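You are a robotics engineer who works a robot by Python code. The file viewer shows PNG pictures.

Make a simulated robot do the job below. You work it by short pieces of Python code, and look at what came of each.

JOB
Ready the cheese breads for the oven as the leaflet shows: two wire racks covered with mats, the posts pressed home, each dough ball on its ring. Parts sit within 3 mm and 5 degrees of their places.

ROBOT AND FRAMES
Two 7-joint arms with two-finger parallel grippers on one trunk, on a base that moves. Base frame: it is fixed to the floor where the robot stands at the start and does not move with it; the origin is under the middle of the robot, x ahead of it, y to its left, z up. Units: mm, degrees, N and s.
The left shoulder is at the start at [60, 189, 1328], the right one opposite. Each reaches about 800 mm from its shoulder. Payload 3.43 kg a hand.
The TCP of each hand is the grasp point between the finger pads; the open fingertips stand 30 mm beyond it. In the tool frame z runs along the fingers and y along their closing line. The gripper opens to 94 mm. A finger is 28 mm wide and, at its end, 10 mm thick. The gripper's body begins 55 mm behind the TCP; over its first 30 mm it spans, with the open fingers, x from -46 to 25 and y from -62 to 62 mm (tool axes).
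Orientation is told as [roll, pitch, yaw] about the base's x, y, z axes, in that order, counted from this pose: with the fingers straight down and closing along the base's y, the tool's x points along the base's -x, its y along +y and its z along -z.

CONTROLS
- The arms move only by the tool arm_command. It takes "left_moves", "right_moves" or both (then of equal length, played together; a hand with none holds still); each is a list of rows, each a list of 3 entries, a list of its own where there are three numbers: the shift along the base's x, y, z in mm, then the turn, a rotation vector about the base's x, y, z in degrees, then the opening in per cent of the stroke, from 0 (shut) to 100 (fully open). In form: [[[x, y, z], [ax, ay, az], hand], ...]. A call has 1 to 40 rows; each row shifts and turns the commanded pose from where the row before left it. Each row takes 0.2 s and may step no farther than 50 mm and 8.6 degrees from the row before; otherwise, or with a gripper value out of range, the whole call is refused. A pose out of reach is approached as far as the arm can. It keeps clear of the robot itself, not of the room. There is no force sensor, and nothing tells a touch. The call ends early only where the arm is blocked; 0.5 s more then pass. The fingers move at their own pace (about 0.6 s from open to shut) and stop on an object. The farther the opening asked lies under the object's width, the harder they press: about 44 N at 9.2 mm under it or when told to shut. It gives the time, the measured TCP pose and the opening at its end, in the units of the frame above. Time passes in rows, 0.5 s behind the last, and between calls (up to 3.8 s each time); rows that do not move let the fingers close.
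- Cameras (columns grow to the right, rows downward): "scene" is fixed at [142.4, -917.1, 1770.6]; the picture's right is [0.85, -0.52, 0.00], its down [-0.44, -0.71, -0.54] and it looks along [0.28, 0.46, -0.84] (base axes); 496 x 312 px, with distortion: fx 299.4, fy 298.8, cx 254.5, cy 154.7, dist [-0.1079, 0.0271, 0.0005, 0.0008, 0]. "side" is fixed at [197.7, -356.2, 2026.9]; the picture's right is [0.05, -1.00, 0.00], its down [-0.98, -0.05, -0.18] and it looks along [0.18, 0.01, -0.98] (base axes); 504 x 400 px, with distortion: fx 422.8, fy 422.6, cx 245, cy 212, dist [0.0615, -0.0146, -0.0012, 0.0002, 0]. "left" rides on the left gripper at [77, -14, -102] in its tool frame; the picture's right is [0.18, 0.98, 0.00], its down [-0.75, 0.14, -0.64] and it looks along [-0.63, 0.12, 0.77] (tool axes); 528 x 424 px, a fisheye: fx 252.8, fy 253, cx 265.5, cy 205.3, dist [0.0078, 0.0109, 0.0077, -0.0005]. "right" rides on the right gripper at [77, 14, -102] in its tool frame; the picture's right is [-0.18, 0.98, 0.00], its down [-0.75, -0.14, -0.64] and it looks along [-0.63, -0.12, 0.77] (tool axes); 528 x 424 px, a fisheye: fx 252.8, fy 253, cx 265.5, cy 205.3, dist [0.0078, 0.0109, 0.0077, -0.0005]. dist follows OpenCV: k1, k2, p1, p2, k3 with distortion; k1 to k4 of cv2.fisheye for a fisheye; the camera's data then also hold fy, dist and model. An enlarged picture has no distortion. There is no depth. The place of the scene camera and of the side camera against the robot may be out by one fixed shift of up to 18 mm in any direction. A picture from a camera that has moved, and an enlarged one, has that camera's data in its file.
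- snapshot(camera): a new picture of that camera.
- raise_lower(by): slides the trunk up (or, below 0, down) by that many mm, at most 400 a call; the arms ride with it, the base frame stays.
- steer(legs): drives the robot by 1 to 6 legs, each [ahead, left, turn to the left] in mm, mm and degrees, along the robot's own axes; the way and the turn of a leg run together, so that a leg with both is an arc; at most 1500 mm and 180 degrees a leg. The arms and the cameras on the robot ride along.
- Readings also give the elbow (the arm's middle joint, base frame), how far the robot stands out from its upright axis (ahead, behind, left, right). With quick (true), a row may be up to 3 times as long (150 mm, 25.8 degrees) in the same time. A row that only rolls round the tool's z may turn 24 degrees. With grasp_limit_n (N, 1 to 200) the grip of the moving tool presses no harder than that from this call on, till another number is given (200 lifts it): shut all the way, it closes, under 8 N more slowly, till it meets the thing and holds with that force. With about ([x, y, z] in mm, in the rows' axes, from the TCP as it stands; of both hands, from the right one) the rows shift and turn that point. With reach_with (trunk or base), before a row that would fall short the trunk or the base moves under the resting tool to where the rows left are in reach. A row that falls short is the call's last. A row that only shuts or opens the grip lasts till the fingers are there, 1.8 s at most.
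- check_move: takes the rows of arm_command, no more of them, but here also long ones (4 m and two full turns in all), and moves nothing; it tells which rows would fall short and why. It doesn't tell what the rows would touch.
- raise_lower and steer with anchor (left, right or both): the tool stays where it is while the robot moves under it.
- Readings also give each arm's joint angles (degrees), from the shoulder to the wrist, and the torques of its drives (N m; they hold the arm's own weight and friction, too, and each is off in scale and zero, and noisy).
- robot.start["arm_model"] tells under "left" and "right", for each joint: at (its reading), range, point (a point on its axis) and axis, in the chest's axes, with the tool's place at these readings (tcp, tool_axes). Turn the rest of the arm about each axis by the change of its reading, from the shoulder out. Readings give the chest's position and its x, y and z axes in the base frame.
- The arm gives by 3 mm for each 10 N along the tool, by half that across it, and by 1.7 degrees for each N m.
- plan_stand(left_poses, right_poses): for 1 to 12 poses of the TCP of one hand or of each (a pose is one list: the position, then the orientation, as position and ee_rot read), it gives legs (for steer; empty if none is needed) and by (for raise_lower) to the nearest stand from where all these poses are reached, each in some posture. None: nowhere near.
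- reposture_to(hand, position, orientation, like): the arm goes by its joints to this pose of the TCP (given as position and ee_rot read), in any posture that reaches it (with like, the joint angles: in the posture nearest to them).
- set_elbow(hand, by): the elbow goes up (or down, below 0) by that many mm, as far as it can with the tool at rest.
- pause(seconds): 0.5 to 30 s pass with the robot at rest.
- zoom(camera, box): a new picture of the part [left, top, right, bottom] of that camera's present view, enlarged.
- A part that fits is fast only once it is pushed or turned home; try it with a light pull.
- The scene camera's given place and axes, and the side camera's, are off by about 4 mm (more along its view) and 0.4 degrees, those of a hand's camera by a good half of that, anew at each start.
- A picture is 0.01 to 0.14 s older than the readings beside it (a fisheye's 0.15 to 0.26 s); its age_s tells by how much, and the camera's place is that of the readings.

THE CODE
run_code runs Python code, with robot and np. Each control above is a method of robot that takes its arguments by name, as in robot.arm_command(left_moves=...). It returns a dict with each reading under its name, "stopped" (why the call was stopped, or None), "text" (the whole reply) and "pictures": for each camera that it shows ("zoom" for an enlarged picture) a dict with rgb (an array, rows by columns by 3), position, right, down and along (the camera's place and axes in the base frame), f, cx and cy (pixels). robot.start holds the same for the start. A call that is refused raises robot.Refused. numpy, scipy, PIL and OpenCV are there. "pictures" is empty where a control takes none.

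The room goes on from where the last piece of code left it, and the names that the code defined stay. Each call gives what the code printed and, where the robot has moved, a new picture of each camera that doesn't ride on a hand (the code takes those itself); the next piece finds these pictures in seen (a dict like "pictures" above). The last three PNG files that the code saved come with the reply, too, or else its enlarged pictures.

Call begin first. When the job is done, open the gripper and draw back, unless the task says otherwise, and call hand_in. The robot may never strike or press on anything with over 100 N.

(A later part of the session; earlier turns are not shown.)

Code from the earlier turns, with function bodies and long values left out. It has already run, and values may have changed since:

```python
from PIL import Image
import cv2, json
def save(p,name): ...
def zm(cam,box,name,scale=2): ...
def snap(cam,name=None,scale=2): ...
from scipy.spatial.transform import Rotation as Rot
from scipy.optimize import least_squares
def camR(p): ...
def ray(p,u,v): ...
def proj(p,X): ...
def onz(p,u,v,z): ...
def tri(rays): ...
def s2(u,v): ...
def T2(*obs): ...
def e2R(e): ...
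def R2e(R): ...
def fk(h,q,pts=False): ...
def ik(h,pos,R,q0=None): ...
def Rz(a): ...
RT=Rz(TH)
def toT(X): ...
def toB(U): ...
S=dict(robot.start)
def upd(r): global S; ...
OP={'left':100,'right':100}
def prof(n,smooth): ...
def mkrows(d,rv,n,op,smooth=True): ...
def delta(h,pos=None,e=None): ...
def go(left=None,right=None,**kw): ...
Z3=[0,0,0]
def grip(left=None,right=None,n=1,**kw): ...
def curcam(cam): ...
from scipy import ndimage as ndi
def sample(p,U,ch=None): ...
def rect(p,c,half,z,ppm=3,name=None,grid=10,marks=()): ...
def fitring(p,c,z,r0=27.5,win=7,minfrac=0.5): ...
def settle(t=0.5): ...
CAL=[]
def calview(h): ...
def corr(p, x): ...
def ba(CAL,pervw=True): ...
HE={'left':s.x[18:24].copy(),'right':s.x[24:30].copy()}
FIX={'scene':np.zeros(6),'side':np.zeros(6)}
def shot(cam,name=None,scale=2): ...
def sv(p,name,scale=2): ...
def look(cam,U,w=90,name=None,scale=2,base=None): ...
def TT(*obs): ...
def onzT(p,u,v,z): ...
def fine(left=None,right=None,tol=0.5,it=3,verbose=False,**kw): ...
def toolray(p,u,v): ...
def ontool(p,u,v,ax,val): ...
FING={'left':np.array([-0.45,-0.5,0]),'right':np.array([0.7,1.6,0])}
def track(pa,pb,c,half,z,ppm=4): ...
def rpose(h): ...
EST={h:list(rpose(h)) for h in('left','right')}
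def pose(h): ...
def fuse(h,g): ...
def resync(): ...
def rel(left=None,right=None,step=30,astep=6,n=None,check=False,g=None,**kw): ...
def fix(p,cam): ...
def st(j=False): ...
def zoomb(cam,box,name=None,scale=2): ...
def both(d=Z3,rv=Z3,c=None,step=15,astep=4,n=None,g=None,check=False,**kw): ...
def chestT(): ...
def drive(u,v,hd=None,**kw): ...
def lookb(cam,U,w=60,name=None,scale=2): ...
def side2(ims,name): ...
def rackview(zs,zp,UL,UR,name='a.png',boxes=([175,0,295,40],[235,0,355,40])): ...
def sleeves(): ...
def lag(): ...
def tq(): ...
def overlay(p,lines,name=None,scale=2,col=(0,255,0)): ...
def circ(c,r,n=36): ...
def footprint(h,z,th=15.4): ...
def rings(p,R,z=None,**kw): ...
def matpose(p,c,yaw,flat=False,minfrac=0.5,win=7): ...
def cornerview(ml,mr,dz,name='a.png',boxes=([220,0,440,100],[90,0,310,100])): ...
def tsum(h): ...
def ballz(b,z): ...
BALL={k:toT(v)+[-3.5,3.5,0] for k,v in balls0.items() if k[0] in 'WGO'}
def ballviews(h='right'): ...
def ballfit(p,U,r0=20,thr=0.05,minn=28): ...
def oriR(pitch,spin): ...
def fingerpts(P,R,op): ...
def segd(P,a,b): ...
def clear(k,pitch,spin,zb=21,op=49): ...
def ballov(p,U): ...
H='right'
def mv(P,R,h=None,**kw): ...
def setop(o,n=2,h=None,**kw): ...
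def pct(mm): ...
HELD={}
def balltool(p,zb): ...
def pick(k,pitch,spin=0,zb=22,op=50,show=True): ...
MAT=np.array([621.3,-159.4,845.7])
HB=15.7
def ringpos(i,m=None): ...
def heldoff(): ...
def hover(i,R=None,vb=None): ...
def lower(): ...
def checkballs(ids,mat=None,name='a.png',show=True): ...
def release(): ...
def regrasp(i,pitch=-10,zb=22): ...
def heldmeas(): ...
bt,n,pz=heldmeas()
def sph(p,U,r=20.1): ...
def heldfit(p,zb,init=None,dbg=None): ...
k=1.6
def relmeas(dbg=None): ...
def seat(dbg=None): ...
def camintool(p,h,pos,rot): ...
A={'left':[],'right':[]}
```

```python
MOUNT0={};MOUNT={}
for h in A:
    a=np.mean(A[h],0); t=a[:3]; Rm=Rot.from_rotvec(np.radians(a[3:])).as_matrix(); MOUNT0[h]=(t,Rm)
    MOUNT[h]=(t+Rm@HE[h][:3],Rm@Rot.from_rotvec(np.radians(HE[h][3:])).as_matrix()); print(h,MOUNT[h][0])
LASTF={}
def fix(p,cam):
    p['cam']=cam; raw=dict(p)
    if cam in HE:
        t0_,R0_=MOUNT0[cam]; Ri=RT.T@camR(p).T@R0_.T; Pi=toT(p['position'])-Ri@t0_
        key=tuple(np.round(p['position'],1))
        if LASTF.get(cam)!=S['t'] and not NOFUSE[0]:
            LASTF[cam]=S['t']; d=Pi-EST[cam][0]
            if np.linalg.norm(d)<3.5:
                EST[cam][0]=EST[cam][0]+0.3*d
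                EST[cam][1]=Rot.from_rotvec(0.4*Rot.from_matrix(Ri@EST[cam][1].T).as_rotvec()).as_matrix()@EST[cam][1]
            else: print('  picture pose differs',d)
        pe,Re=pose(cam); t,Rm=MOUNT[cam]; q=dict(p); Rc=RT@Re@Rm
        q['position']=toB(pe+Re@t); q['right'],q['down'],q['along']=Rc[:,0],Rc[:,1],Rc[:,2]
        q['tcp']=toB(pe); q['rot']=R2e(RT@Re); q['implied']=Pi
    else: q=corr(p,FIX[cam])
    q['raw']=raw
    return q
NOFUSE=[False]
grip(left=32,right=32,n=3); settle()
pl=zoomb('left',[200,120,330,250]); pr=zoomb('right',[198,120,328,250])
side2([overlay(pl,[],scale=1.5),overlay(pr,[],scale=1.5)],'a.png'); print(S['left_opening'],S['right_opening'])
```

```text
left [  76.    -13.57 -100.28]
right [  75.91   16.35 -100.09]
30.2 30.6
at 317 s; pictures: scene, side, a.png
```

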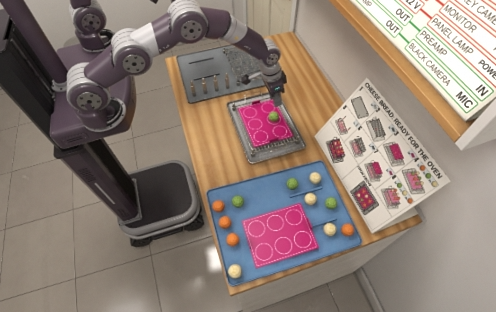

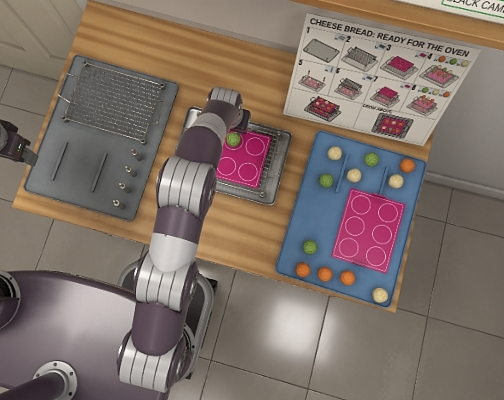

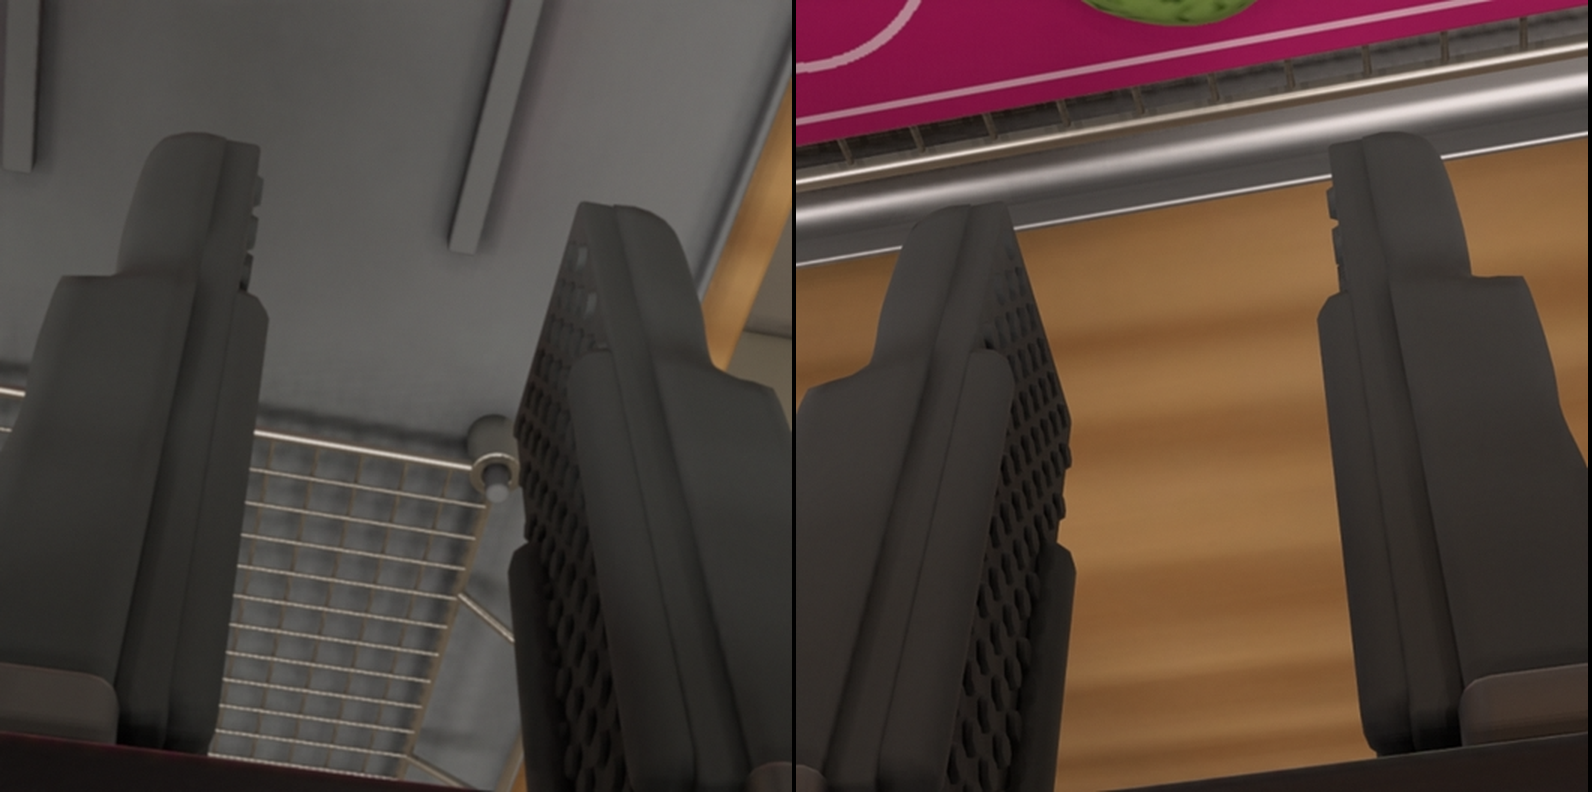

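```python
def ot(p,u,v,ax,val,k=1.5,x0=0): return ontool(p,(u-x0+.5)/k*2-.5,(v+.5)/k*2-.5,ax,val)
for z in(30,31.5):
    print(z,'L',ot(pl,260,146,2,z),ot(pl,580,202,2,z),ot(pl,514,424,2,z))
    print(z,'R',ot(pr,1329,145,2,z,x0=796),ot(pr,1006,202,2,z,x0=796),ot(pr,1071,424,2,z,x0=796))
```

```text
30 L [ 13.26 -15.29  30.  ] [13.11 16.53 30.  ] [-14.4   16.39  30.  ]
30 R [13.02 16.89 30.  ] [ 12.86 -15.25  30.  ] [-14.62 -15.47  30.  ]
31.5 L [ 12.54 -15.31  31.5 ] [12.39 16.88 31.5 ] [-15.44  16.74  31.5 ]
31.5 R [12.29 16.89 31.5 ] [ 12.14 -15.61  31.5 ] [-15.66 -15.84  31.5 ]
at 317 s; pictures: none, as the robot has not moved
```

```python
FING={'left':np.array([-0.6,0.6,0]),'right':np.array([-0.8,0.8,0])}
def fetch(k,pitch,spin=0,zb=22,op=50,vb=None,show=False):
    P=pose(H)[0]
    mv([540,P[1],max(P[2],MAT[2]+135)],oriR(pitch,0))
    vb=float(np.clip(BALL[k][1]+170,-480,-250)) if vb is None else vb
    drive(43,vb)
    return pick(k,pitch,spin,zb,op,show=show)
def put(i,R=None):
    hover(i,R); e=seat()
    if e is False or e is None: print('NOT released'); return False
    if np.linalg.norm(e[:2])>1.6:
        print('  re-seat'); rel(**{H:([0,0,4],Z3)},g=0); e=seat()
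    release(); return True
if fetch('W2',-8,0,24.5,show=True):
    if put(0): checkballs([0,1],name='b.png')
```

```text
W2 clearance (np.float64(7.9), 'wall0', np.float64(0.9))
seen at [ 654.95 -518.98  838.3 ] was [ 653.74 -518.34  838.3 ] 72 0.42
down: dT 0.3 lag [-1.3 -0.1  0.7] open 50.2
opening 40.0
in tool [ 0.    0.47 24.77] (55, 0.46) opening 40.0
mat [ 623.03 -158.42  845.22    0.03   -0.03    0.01] [0, 1, 2, 3, 4, 5] ball in tool [-0.98  0.63 24.77] open 40.0
  to go [  0.45   1.96 -38.17] ball in tool [-0.7   0.88 24.77] (65, np.float64(20.1), 0.19) [0, 1, 2, 3, 4, 5]
  to go [-0.14 -0.26 -7.28] ball in tool [-0.73  0.83 24.77] (82, np.float64(20.1), 0.19) [0, 1, 2, 3, 4, 5]
  to go [-0.32 -0.02 -2.36] ball in tool [-0.82  0.87 24.77] (82, np.float64(20.2), 0.19) [0, 1, 2, 3, 4, 5]
  to go [-0.22 -0.04  0.33] ball in tool [-0.88  0.81 24.77] (82, np.float64(20.2), 0.2) [0, 1, 2, 3, 4, 5]
  touch dT 2.8 extra steps 2
mat [ 621.63 -158.02  845.73    0.04   -0.1     0.02] [0, 1, 2, 3, 4, 5]
ring 0 ball offset [ 0.44 -0.13] 72 0.33 20.4
ring 1 ball offset [-1.05  0.48] 72 0.41 20.5
at 353 s; pictures: scene, side, a.png, b.png
```

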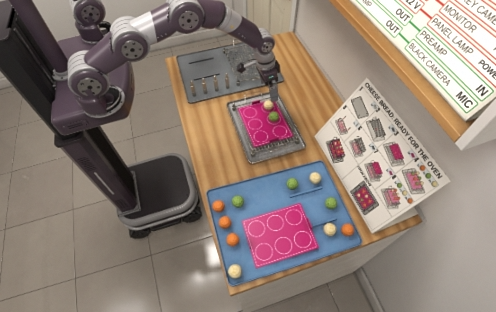

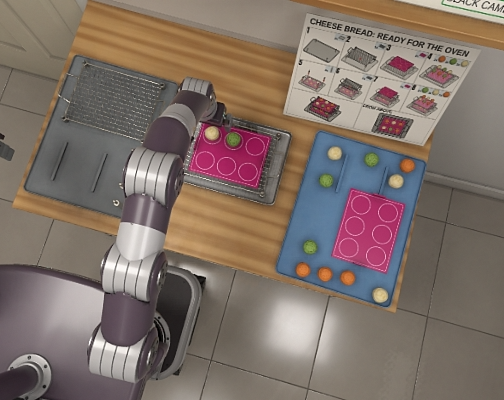

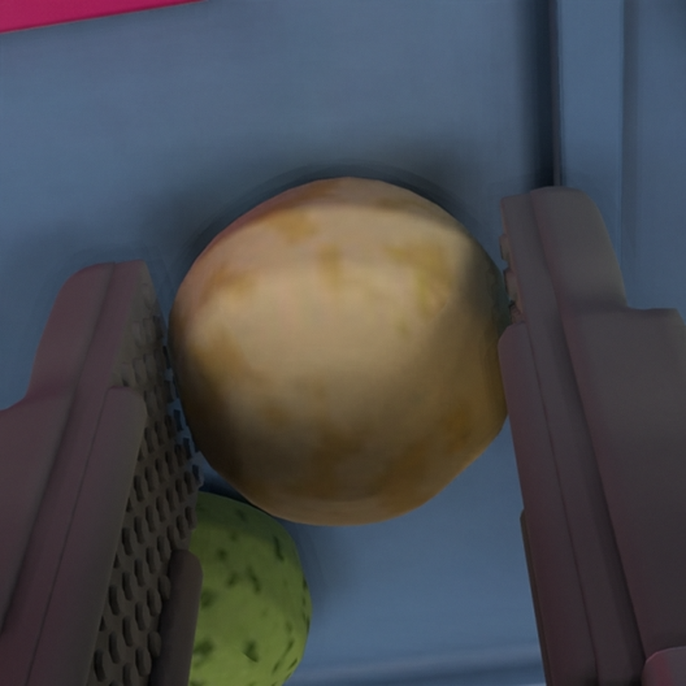

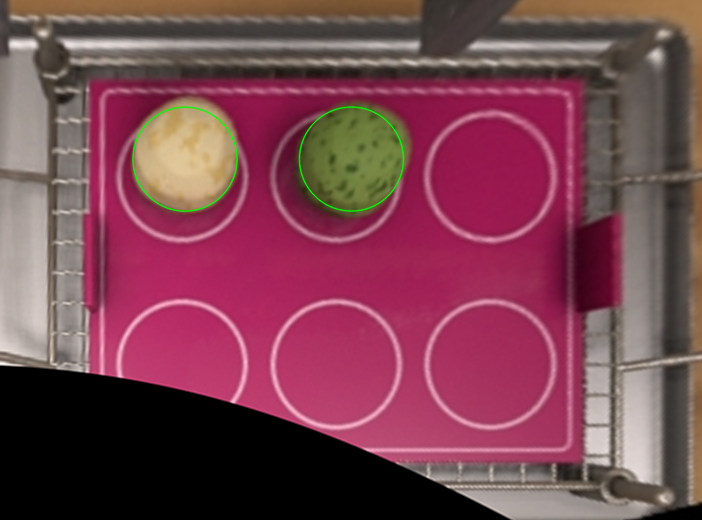

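```python
if fetch('W3',-8,0,24.5):
    if put(2): checkballs([0,1,2],name='b.png')
```

```text
W3 clearance (np.float64(7.9), 'wall1', np.float64(0.9))
seen at [ 668.28 -637.33  838.3 ] was [ 667.9  -637.15  838.3 ] 72 0.43
down: dT 3.8 lag [ 0.2 -0.8  0.9] open 50.8
opening 40.0
in tool [ 0.42  0.82 24.8 ] (46, 0.44) opening 40.0
mat [ 622.45 -158.42  845.67   -0.05   -0.01    0.02] [0, 1, 2, 3, 4, 5] ball in tool [-0.43  0.6  24.8 ] open 40.0
  to go [  1.23   0.38 -37.51] ball in tool [-0.42  0.94 24.8 ] (66, np.float64(20.1), 0.21) [0, 1, 2, 3, 4, 5]
  to go [-0.77  0.7  -8.47] ball in tool [-0.51  0.91 24.8 ] (82, np.float64(20.2), 0.2) [0, 1, 2, 3, 4, 5]
  to go [-0.61  0.09 -1.12] ball in tool [-0.61  0.88 24.8 ] (82, np.float64(20.2), 0.19) [0, 1, 2, 3, 4, 5]
  to go [ 0.9  -0.29 -1.04] ball in tool [-0.63  0.87 24.8 ] (82, np.float64(20.2), 0.21) [0, 1, 2, 3, 4, 5]
  to go [-0.19 -0.44 -1.18] ball in tool [-0.59  0.88 24.8 ] (82, np.float64(20.2), 0.2) [0, 1, 2, 3, 4, 5]
  to go [-0.15  0.13  1.09] ball in tool [-0.54  0.86 24.8 ] (82, np.float64(20.2), 0.22) [0, 1, 2, 3, 4, 5]
  touch dT 4.1 extra steps 2
mat [ 622.18 -158.76  846.28   -0.28   -0.1    -0.06] [0, 1, 2, 3, 4, 5]
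ring 0 ball offset [ 0.34 -0.42] 72 0.37 20.2
ring 1 ball offset [-1.01 -0.01] 72 0.31 20.4
ring 2 ball offset [-0.36 -0.17] 72 0.32 20.4
at 392 s; pictures: scene, side, b.png
```

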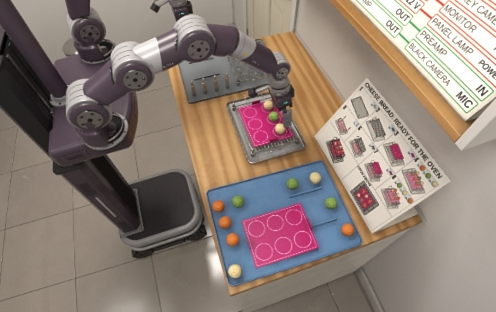

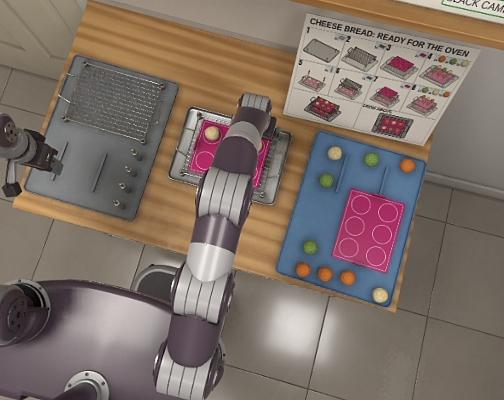

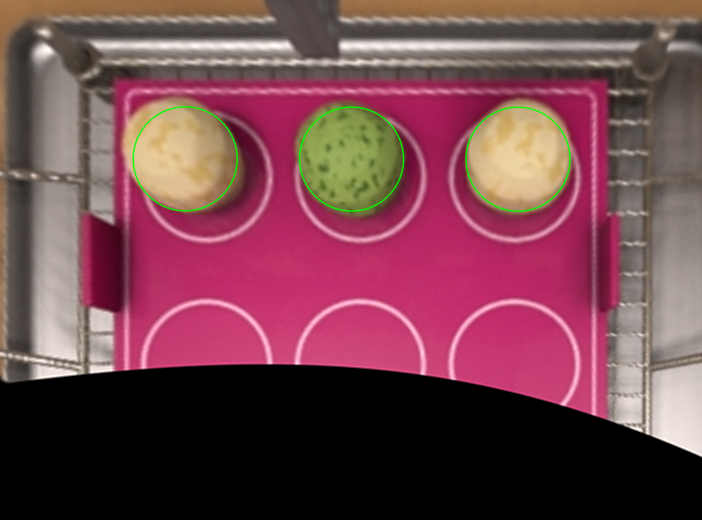

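```python
if fetch('O4',-5,0,22,op=49):
    if put(4): checkballs([0,1,2,4],name='b.png')
```

```text
O4 clearance (np.float64(6.1), 'O3', np.float64(6.5))
seen at [ 366.58 -566.21  838.3 ] was [ 364.98 -565.37  838.3 ] 72 0.37
down: dT 0.0 lag [-0.8  0.2  0.3] open 48.5
opening 39.5
in tool [-0.22  0.62 22.08] (56, 0.35) opening 39.5
mat [ 622.64 -158.13  846.26   -0.13    0.14   -0.01] [3, 4, 5] ball in tool [ 0.04  0.57 22.08] open 39.5
  to go [  1.22   0.92 -37.41] ball in tool [-0.61  0.78 22.08] (82, np.float64(20.2), 0.19) [3, 4, 5]
  to go [-1.97  0.2  -8.19] ball in tool [-0.65  0.78 22.08] (82, np.float64(20.2), 0.19) [3, 4, 5]
  to go [ 0.57  0.17 -2.54] ball in tool [-0.67  0.78 22.08] (82, np.float64(20.2), 0.11) [1, 3, 4, 5]
  to go [ 0.26 -0.59  1.22] ball in tool [-0.7   0.77 22.08] (82, np.float64(20.2), 0.11) [1, 3, 4, 5]
  touch dT 2.5 extra steps 2
mat [ 622.2  -158.52  845.99   -0.08   -0.01   -0.04] [0, 1, 2, 3, 4, 5]
ring 0 ball offset [-0.11 -1.28] 34 0.39 19.5
ring 1 ball offset [-1.08  0.28] 61 0.35 20.4
ring 2 ball offset [-0.69 -0.2 ] 60 0.29 20.1
ring 4 ball offset [-0.35  0.4 ] 72 0.33 20.3
at 432 s; pictures: scene, side, b.png
```

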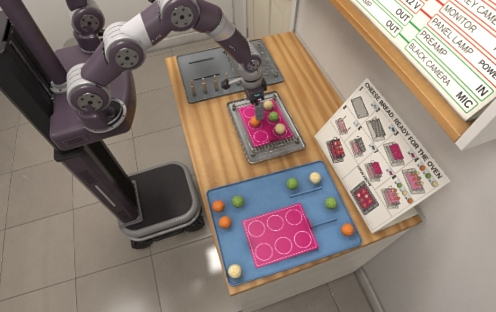

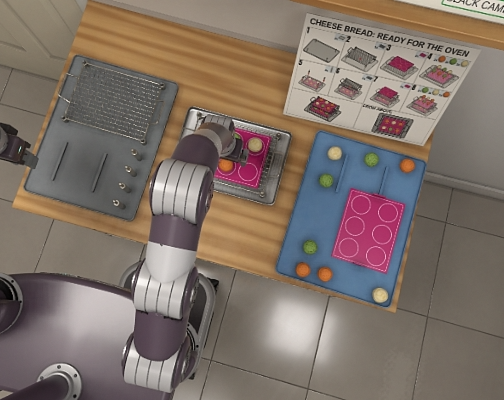

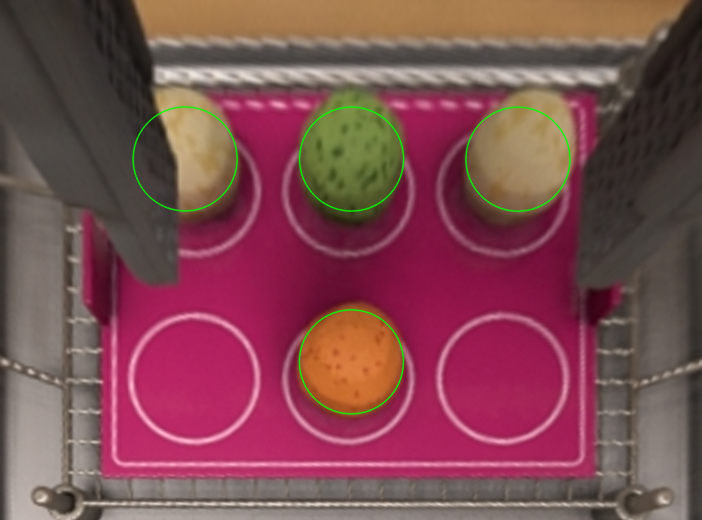

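```python
if fetch('G4',-5,0,22):
    if put(3): checkballs([3,4],name='b.png')
```

```text
G4 clearance (np.float64(6.1), 'wall8', np.float64(26.3))
seen at [ 420.97 -446.83  838.3 ] was [ 419.38 -447.19  838.3 ] 72 0.3
down: dT 0.5 lag [ 0.1 -0.3 -0. ] open 50.9
opening 38.3
in tool [ 0.45  0.71 21.96] (50, 0.31) opening 38.3
mat [ 622.18 -158.3   846.03   -0.24    0.08   -0.14] [3, 4, 5] ball in tool [ 0.71  0.42 21.96] open 38.3
  to go [ -0.88   0.7  -36.52] ball in tool [-0.34  0.72 21.96] (82, np.float64(20.1), 0.29) [2, 3, 4, 5]
  to go [ 0.71 -0.65 -8.3 ] ball in tool [-0.36  0.72 21.96] (82, np.float64(20.1), 0.24) [2, 3, 4, 5]
  to go [-0.26  0.43 -2.38] ball in tool [-0.39  0.72 21.96] (82, np.float64(20.1), 0.28) [0, 2, 3, 4, 5]
  to go [-0.11 -0.39 -0.12] ball in tool [-0.42  0.79 21.96] (82, np.float64(20.1), 0.3) [0, 2, 3, 4, 5]
  touch dT 3.8 extra steps 2
mat [ 622.05 -158.52  846.21   -0.02    0.02   -0.12] [0, 1, 3, 4, 5]
ring 3 ball offset [0.27 0.02] 72 0.31 20.5
ring 4 ball offset [-0.61  0.38] 72 0.26 20.1
at 469 s; pictures: scene, side, b.png
```

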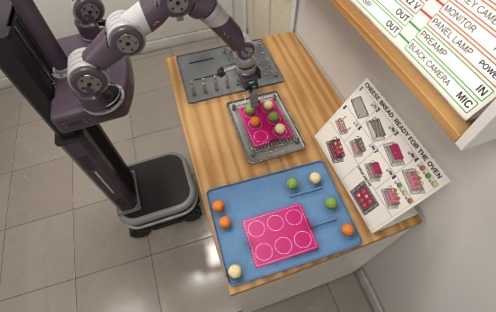

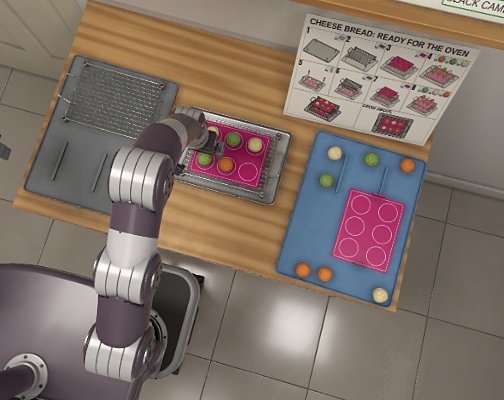

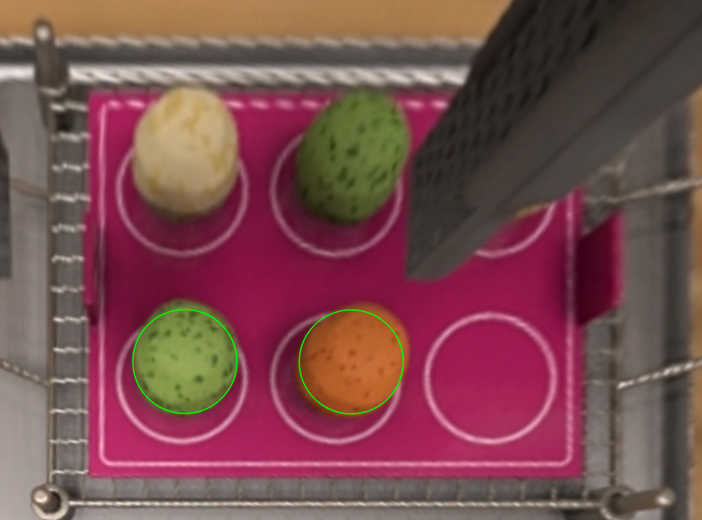

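```python
if fetch('G2',-15,0,22.5):
    if put(5):
        mv([640,-165,1030],oriR(-5,0)); checkballs(range(6),name='b.png')
```

```text
G2 clearance (np.float64(4.4), 'wall1', np.float64(11.8))
seen at [ 712.88 -555.83  838.3 ] was [ 712.87 -555.94  838.3 ] 72 0.36
down: dT -0.0 lag [ 0.2 -1.7  0.4] open 49.6
opening 40.1
in tool [-2.26 -0.66 22.55] (46, 1.18) opening 40.1
mat [ 622.28 -158.24  846.41   -0.03    0.13   -0.08] [0, 3, 4, 5] ball in tool [-0.61  0.17 22.55] open 40.1
  to go [  1.82   1.28 -36.75] ball in tool [-1.65  0.58 22.55] (82, np.float64(20.3), 0.21) [0, 1, 3, 4, 5]
  to go [ 0.76 -1.06 -7.36] ball in tool [-1.64  0.58 22.55] (82, np.float64(20.3), 0.2) [0, 3, 4, 5]
  to go [ 0.13  0.58 -2.96] ball in tool [-1.65  0.58 22.55] (82, np.float64(20.3), 0.2) [0, 3, 4, 5]
  to go [-0.05  0.24  1.56] ball in tool [-1.68  0.56 22.55] (82, np.float64(20.3), 0.2) [0, 3, 4, 5]
  touch dT 2.7 extra steps 2
mat [ 621.58 -158.62  846.22   -0.05   -0.3    -0.07] [0, 1, 2, 3, 4, 5]
ring 0 ball offset [ 0.36 -0.16] 72 0.42 20.4
ring 1 ball offset [-0.88  0.33] 72 0.47 20.5
ring 2 ball offset [-0.4  -0.32] 72 0.29 20.3
ring 3 ball offset [ 0.43 -0.  ] 72 0.42 20.4
ring 4 ball offset [-0.49  0.25] 72 0.37 20.0
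ring 5 ball offset [-1.12 -0.6 ] 72 0.39 20.4
at 509 s; pictures: scene, side, b.png
```

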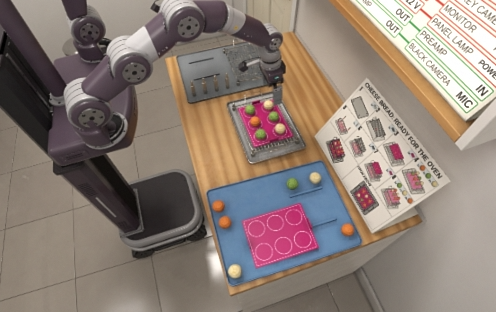

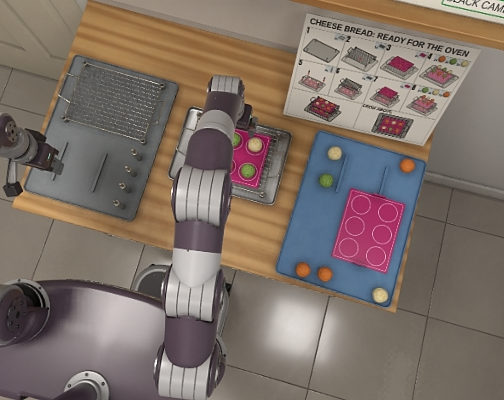

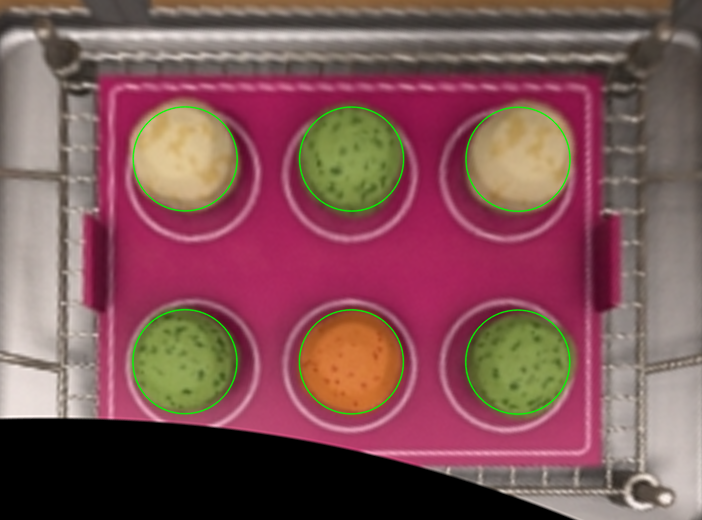

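```python
mv([500,-160,1010],oriR(-14,0))
drive(43,230); OP['right']=100
mv([490,30,1000],oriR(-5,0)); settle(); pa=look('right',[470,97,885],170)
mv([490,150,1000],oriR(-5,0)); settle(); pb=look('right',[470,97,885],170)
PO=[np.array([392.7+50*j,98.3-0.9*j,907]) for j in range(4)]
side2([rect(x,(468,97),(95,22),907,ppm=6,grid=10,marks=[(U[0],U[1],4) for U in PO]) for x in(pa,pb)]+[rect(x,(468,97),(95,22),883,ppm=6,grid=10,marks=[(U[0],U[1],8) for U in PO]) for x in(pa,pb)],'a.png')
print(toT(pa['position']),toT(pb['position']))
```

```text
[ 404.62   46.24 1093.47] [ 406.73  168.02 1093.91]
at 517 s; pictures: scene, side, a.png
```

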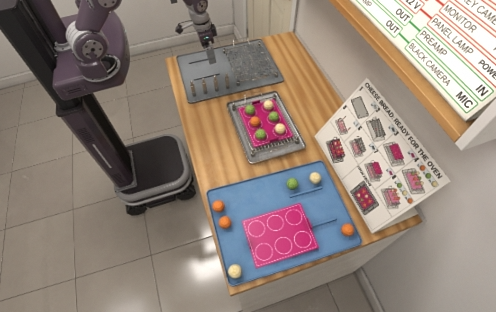

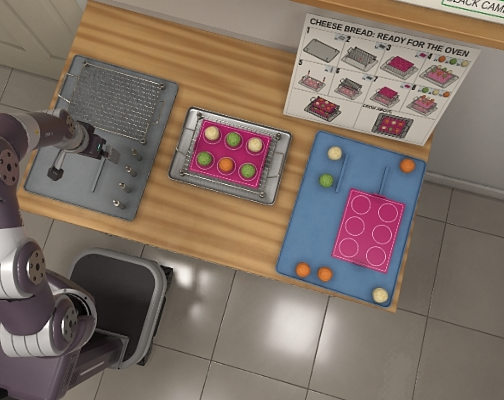

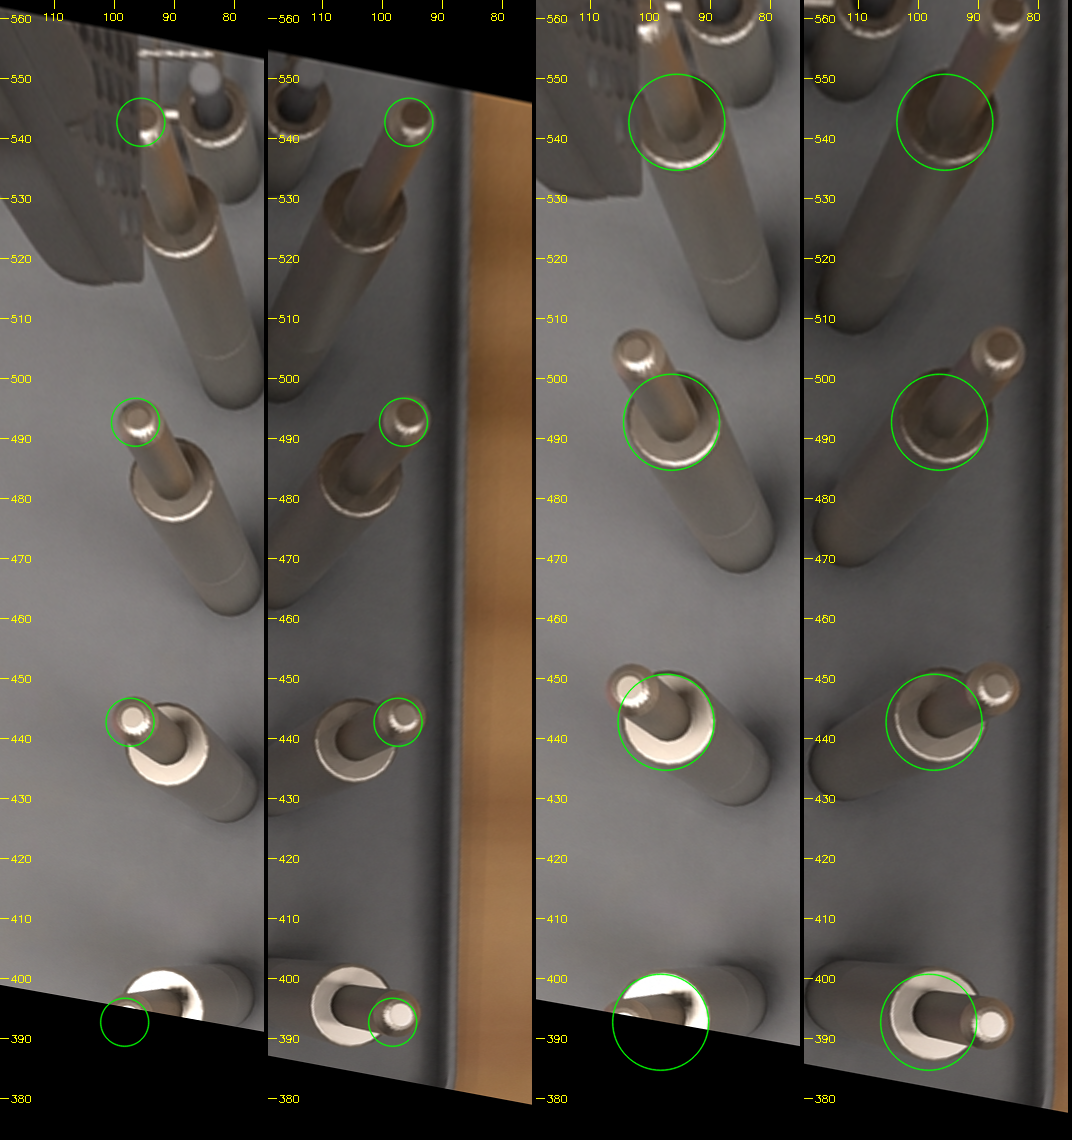

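```python
PO=[np.array([393.4,97.4]),np.array([443.4,96.6]),np.array([493.4,95.7]),np.array([543.3,94.8])]
def postlines(c,z0,r=7.5):
    c=np.array(c[:2],float)
    return [circ([*c,z0],r),circ([*c,z0+59.5],r),circ([*c,z0+83.5],2.0)]
def postdown(j,pitch):
    R=oriR(pitch,0); G=np.r_[PO[j],869]-R@(FING[H]+[0,0,15]); OP[H]=pct(30)
    mv(G+[0,0,100],R); mv(G+[0,0,66],R,step=12); settle(); shot(H)
    mv(G+[0,0,10],R,step=10); mv(G,R,step=4); settle()
    pz=look(H,np.r_[PO[j],855],150); overlay(pz,postlines(PO[j],823.5),'a.png',scale=1.8); st(); return pz
pz=postdown(0,-14)
```

```text
left est [ 415.52  487.48 1081.4 ] [-0.01  0.05  0.74] read [ 416.23  488.06 1082.4 ] [0.  0.1 0.8] open 30.2 
right est [389.46  97.02 883.62] [  0.02 -13.67   0.21] read [390.81  97.29 883.8 ] [  0.  -13.5   0.4] open 30.8 
t 524.2 chest [  41.82  228.57 1219.3 ]
at 524 s; pictures: scene, side, a.png
```

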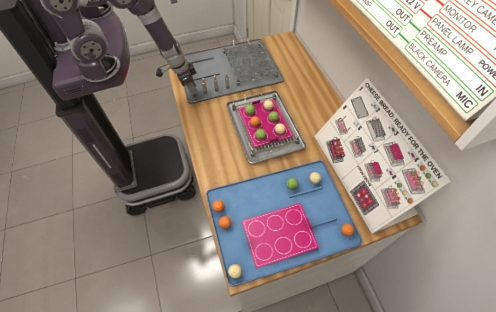

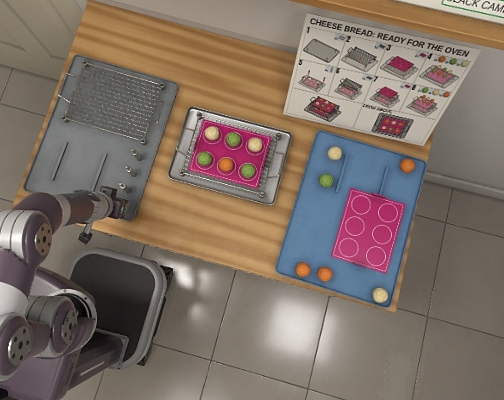

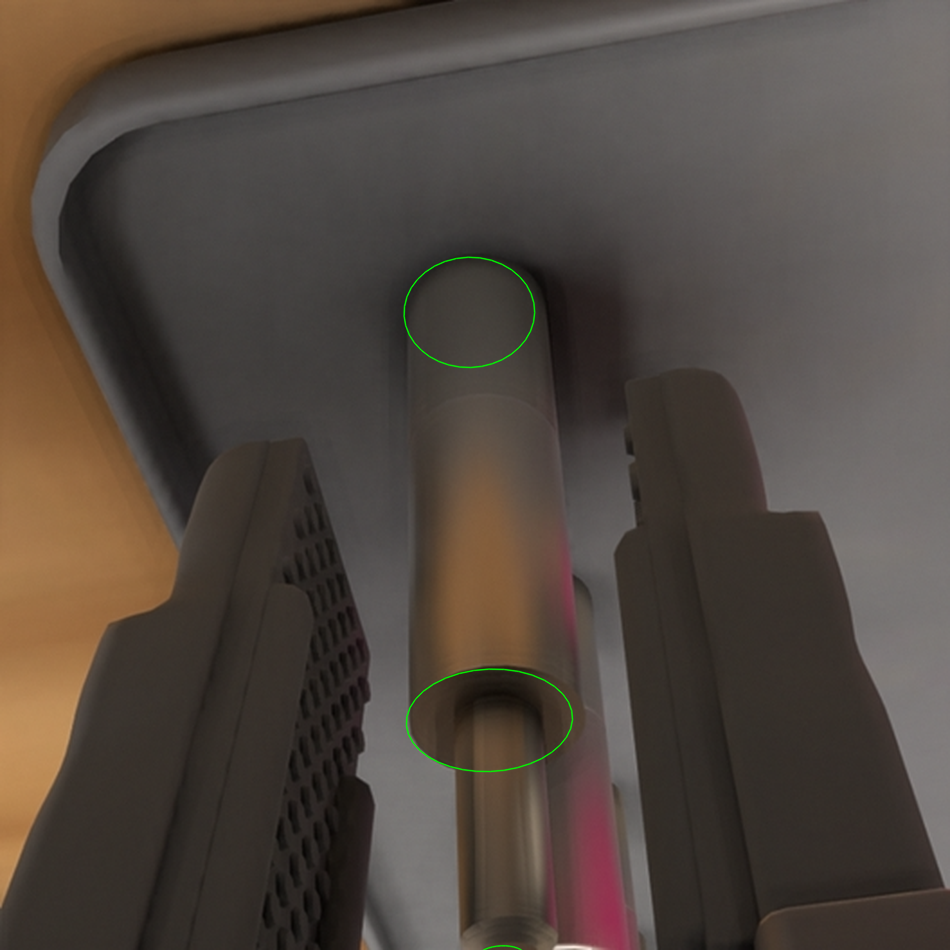

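```python
rel(right=([0,0.3,0],Z3),g=0)
setop(0,n=3,grasp_limit_n=10); settle(); print(S['right_opening'])
setop(0,n=3,grasp_limit_n=200); settle(); print(S['right_opening'])
P0,R0h=pose(H); pg=look(H,np.r_[PO[0],855],150); t0=tsum(H)
for dz in(3,5,10,12):
    rel(right=([0,0,dz],Z3),step=3,g=0); print(dz,round(tsum(H)-t0,1),lag()[H])
settle(); P,R=pose(H); pz=look(H,np.r_[PO[0],885],150)
side2([overlay(pg,postlines(PO[0]+[0,0.7],823.5,8),scale=1.5),overlay(pz,postlines(PO[0]+[0,0.7],853.5,8),scale=1.5)],'a.png')
pq=look('scene',np.r_[PO[0],870],40,'b.png',scale=1.5)
```

```text
15.2
14.8
3 -2.2 [ 1.8 -1.   0.3]
5 -2.2 [ 1.6  0.5 -0.2]
10 -2.8 [ 1.3 -0.8  0.1]
12 -2.5 [ 1.  -0.2 -0.5]
at 533 s; pictures: scene, side, a.png, b.png
```

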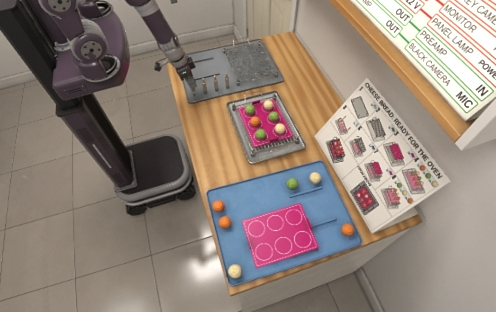

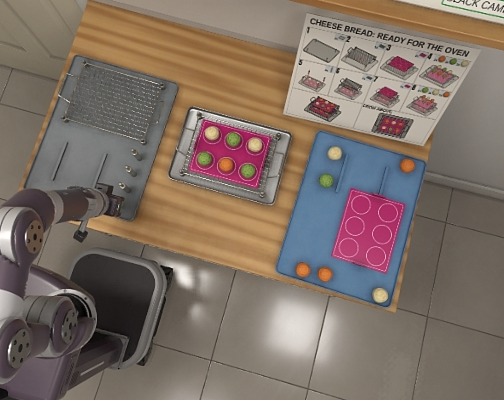

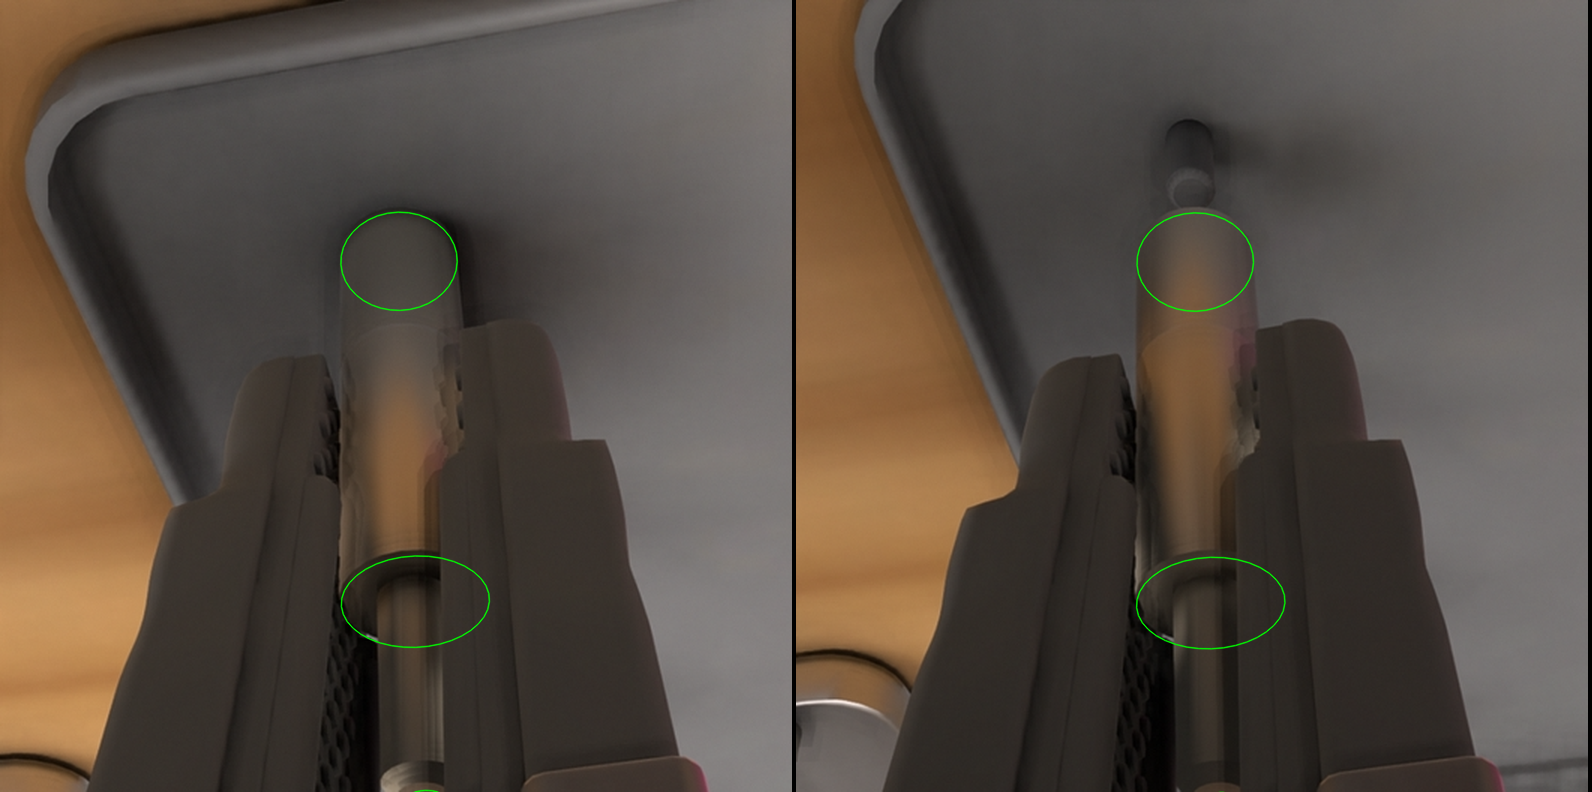

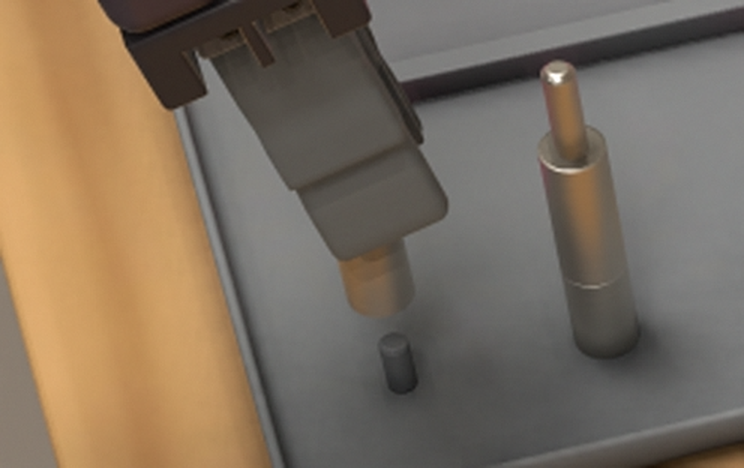

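```python
P,R=pose(H); POST=dict(R=R.copy(),b=R.T@(np.array([392.8,98.3,853.5])-P)); print(POST['b'],R2e(R))
PINS={'FL':np.array([711.8,-39.0]),'FR':np.array([711.4,-279.0]),'NL':np.array([531.8,-39.3]),'NR':np.array([531.4,-279.3])}
def postb(): P,R=pose(H); return P+R@POST['b']
def postgo(c,z,**kw): return mv(np.r_[c,z]-POST['R']@POST['b'],POST['R'],**kw)
def pinview(k,name='a.png'):
    settle(); b=postb(); c=PINS[k]; pz=look(H,np.r_[c,858],70)
    A_=overlay(pz,[circ(b,8),circ([*b[:2],843],8),circ([*b[:2],860],2.0)],scale=1.5)
    side2([A_,np.vstack([rect(pz,c,12,843,ppm=16,grid=2,marks=[(b[0],b[1],8)]),rect(pz,c,12,860,ppm=16,grid=2,marks=[(b[0],b[1],2.0)])])],name); print('post bottom',b); return pz
mv(P+[0,0,75],None,step=15); mv([540,P[1],P[2]+75],POST['R'])
drive(43,PINS['FL'][1]+175)
postgo(PINS['FL'],925); postgo(PINS['FL'],878,step=10); pz=pinview('FL'); st(True)
```

```text
[10.95  0.92 58.56] [ -0.16 -13.51   0.36]
post bottom [711.14 -38.74 876.35]
left est [ 417.95  396.14 1080.7 ] [0.05 0.03 0.84] read [ 418.6   395.58 1081.2 ] [0.2 0.1 0.8] open 30.2 ('q', [11.6, 6.1, 28.9, 109.1, 0.0, 35.7, -11.6])
right est [708.19 -39.15 935.7 ] [ -0.25 -13.5    0.33] read [707.63 -39.07 934.4 ] [ -0.3 -13.5   0.3] open 14.8 ('q', [-0.5, 82.6, -16.4, 60.6, -0.8, 39.5, 1.6])
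t 542.5 chest [  44.42  137.37 1218.6 ]
at 542 s; pictures: scene, side, a.png
```

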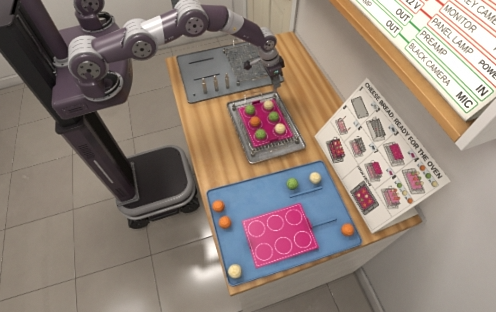

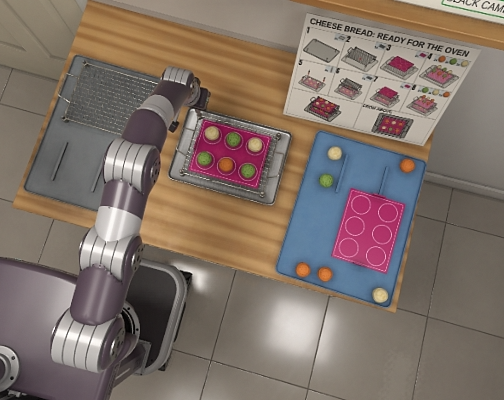

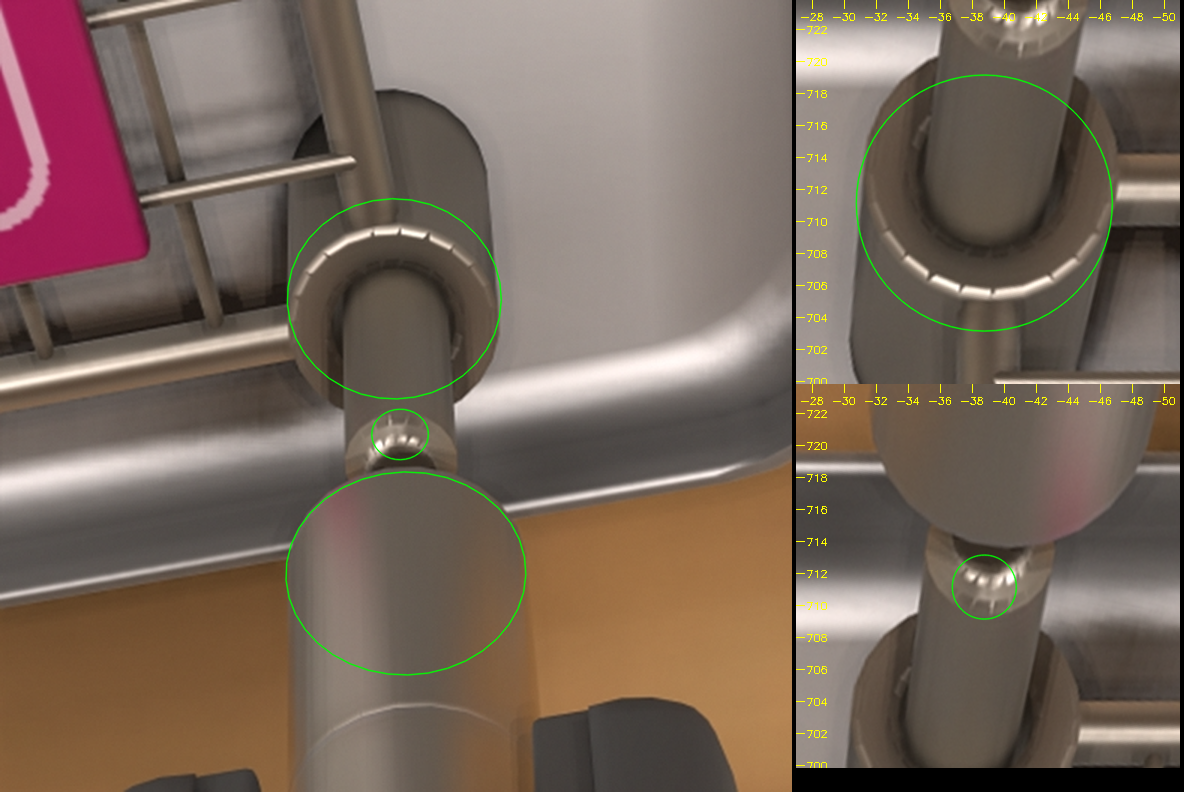

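```python
def sceneview(k,name='b.png',z=(835,900)):
    c=PINS[k]; pq=look('scene',np.r_[c,865],36)
    o=toT(pq['position']); d=np.r_[c,0]-o; d[2]=0; d/=np.linalg.norm(d); e=np.array([d[1],-d[0],0]); ppm=10
    xs=np.arange(-20,20,1/ppm); zz=np.arange(z[1],z[0],-1/ppm); X,Zz=np.meshgrid(xs,zz)
    U=np.r_[c,0]+X.reshape(-1,1)*e+Zz.reshape(-1,1)*np.array([0,0,1.]); uv=proj(pq,toB(U)).reshape(X.shape+(2,)).astype(np.float32)
    im=np.ascontiguousarray(cv2.remap(pq['rgb'],uv[...,0],uv[...,1],cv2.INTER_CUBIC))
    for x in(-8,-4,0,4,8):
        for y in range(0,im.shape[0],24): cv2.line(im,(int((x+20)*ppm),y),(int((x+20)*ppm),y+4),(0,255,0),1)
    Image.fromarray(im).save(name); print('picture right =',e)
rel(right=([1.3,-0.4,-11],Z3),step=4,g=0); pz=pinview('FL'); sceneview('FL')
p=shot(H); print(matpose(p,MAT,0,minfrac=0.35,win=4.5))
```

```text
post bottom [712.51 -38.87 865.2 ]
picture right = [ 0.91 -0.42  0.  ]
(array([ 623.  , -158.7 ,  845.34,   -0.  ,    0.09,    0.04]), [0, 1, 2])
at 544 s; pictures: scene, side, a.png, b.png
```

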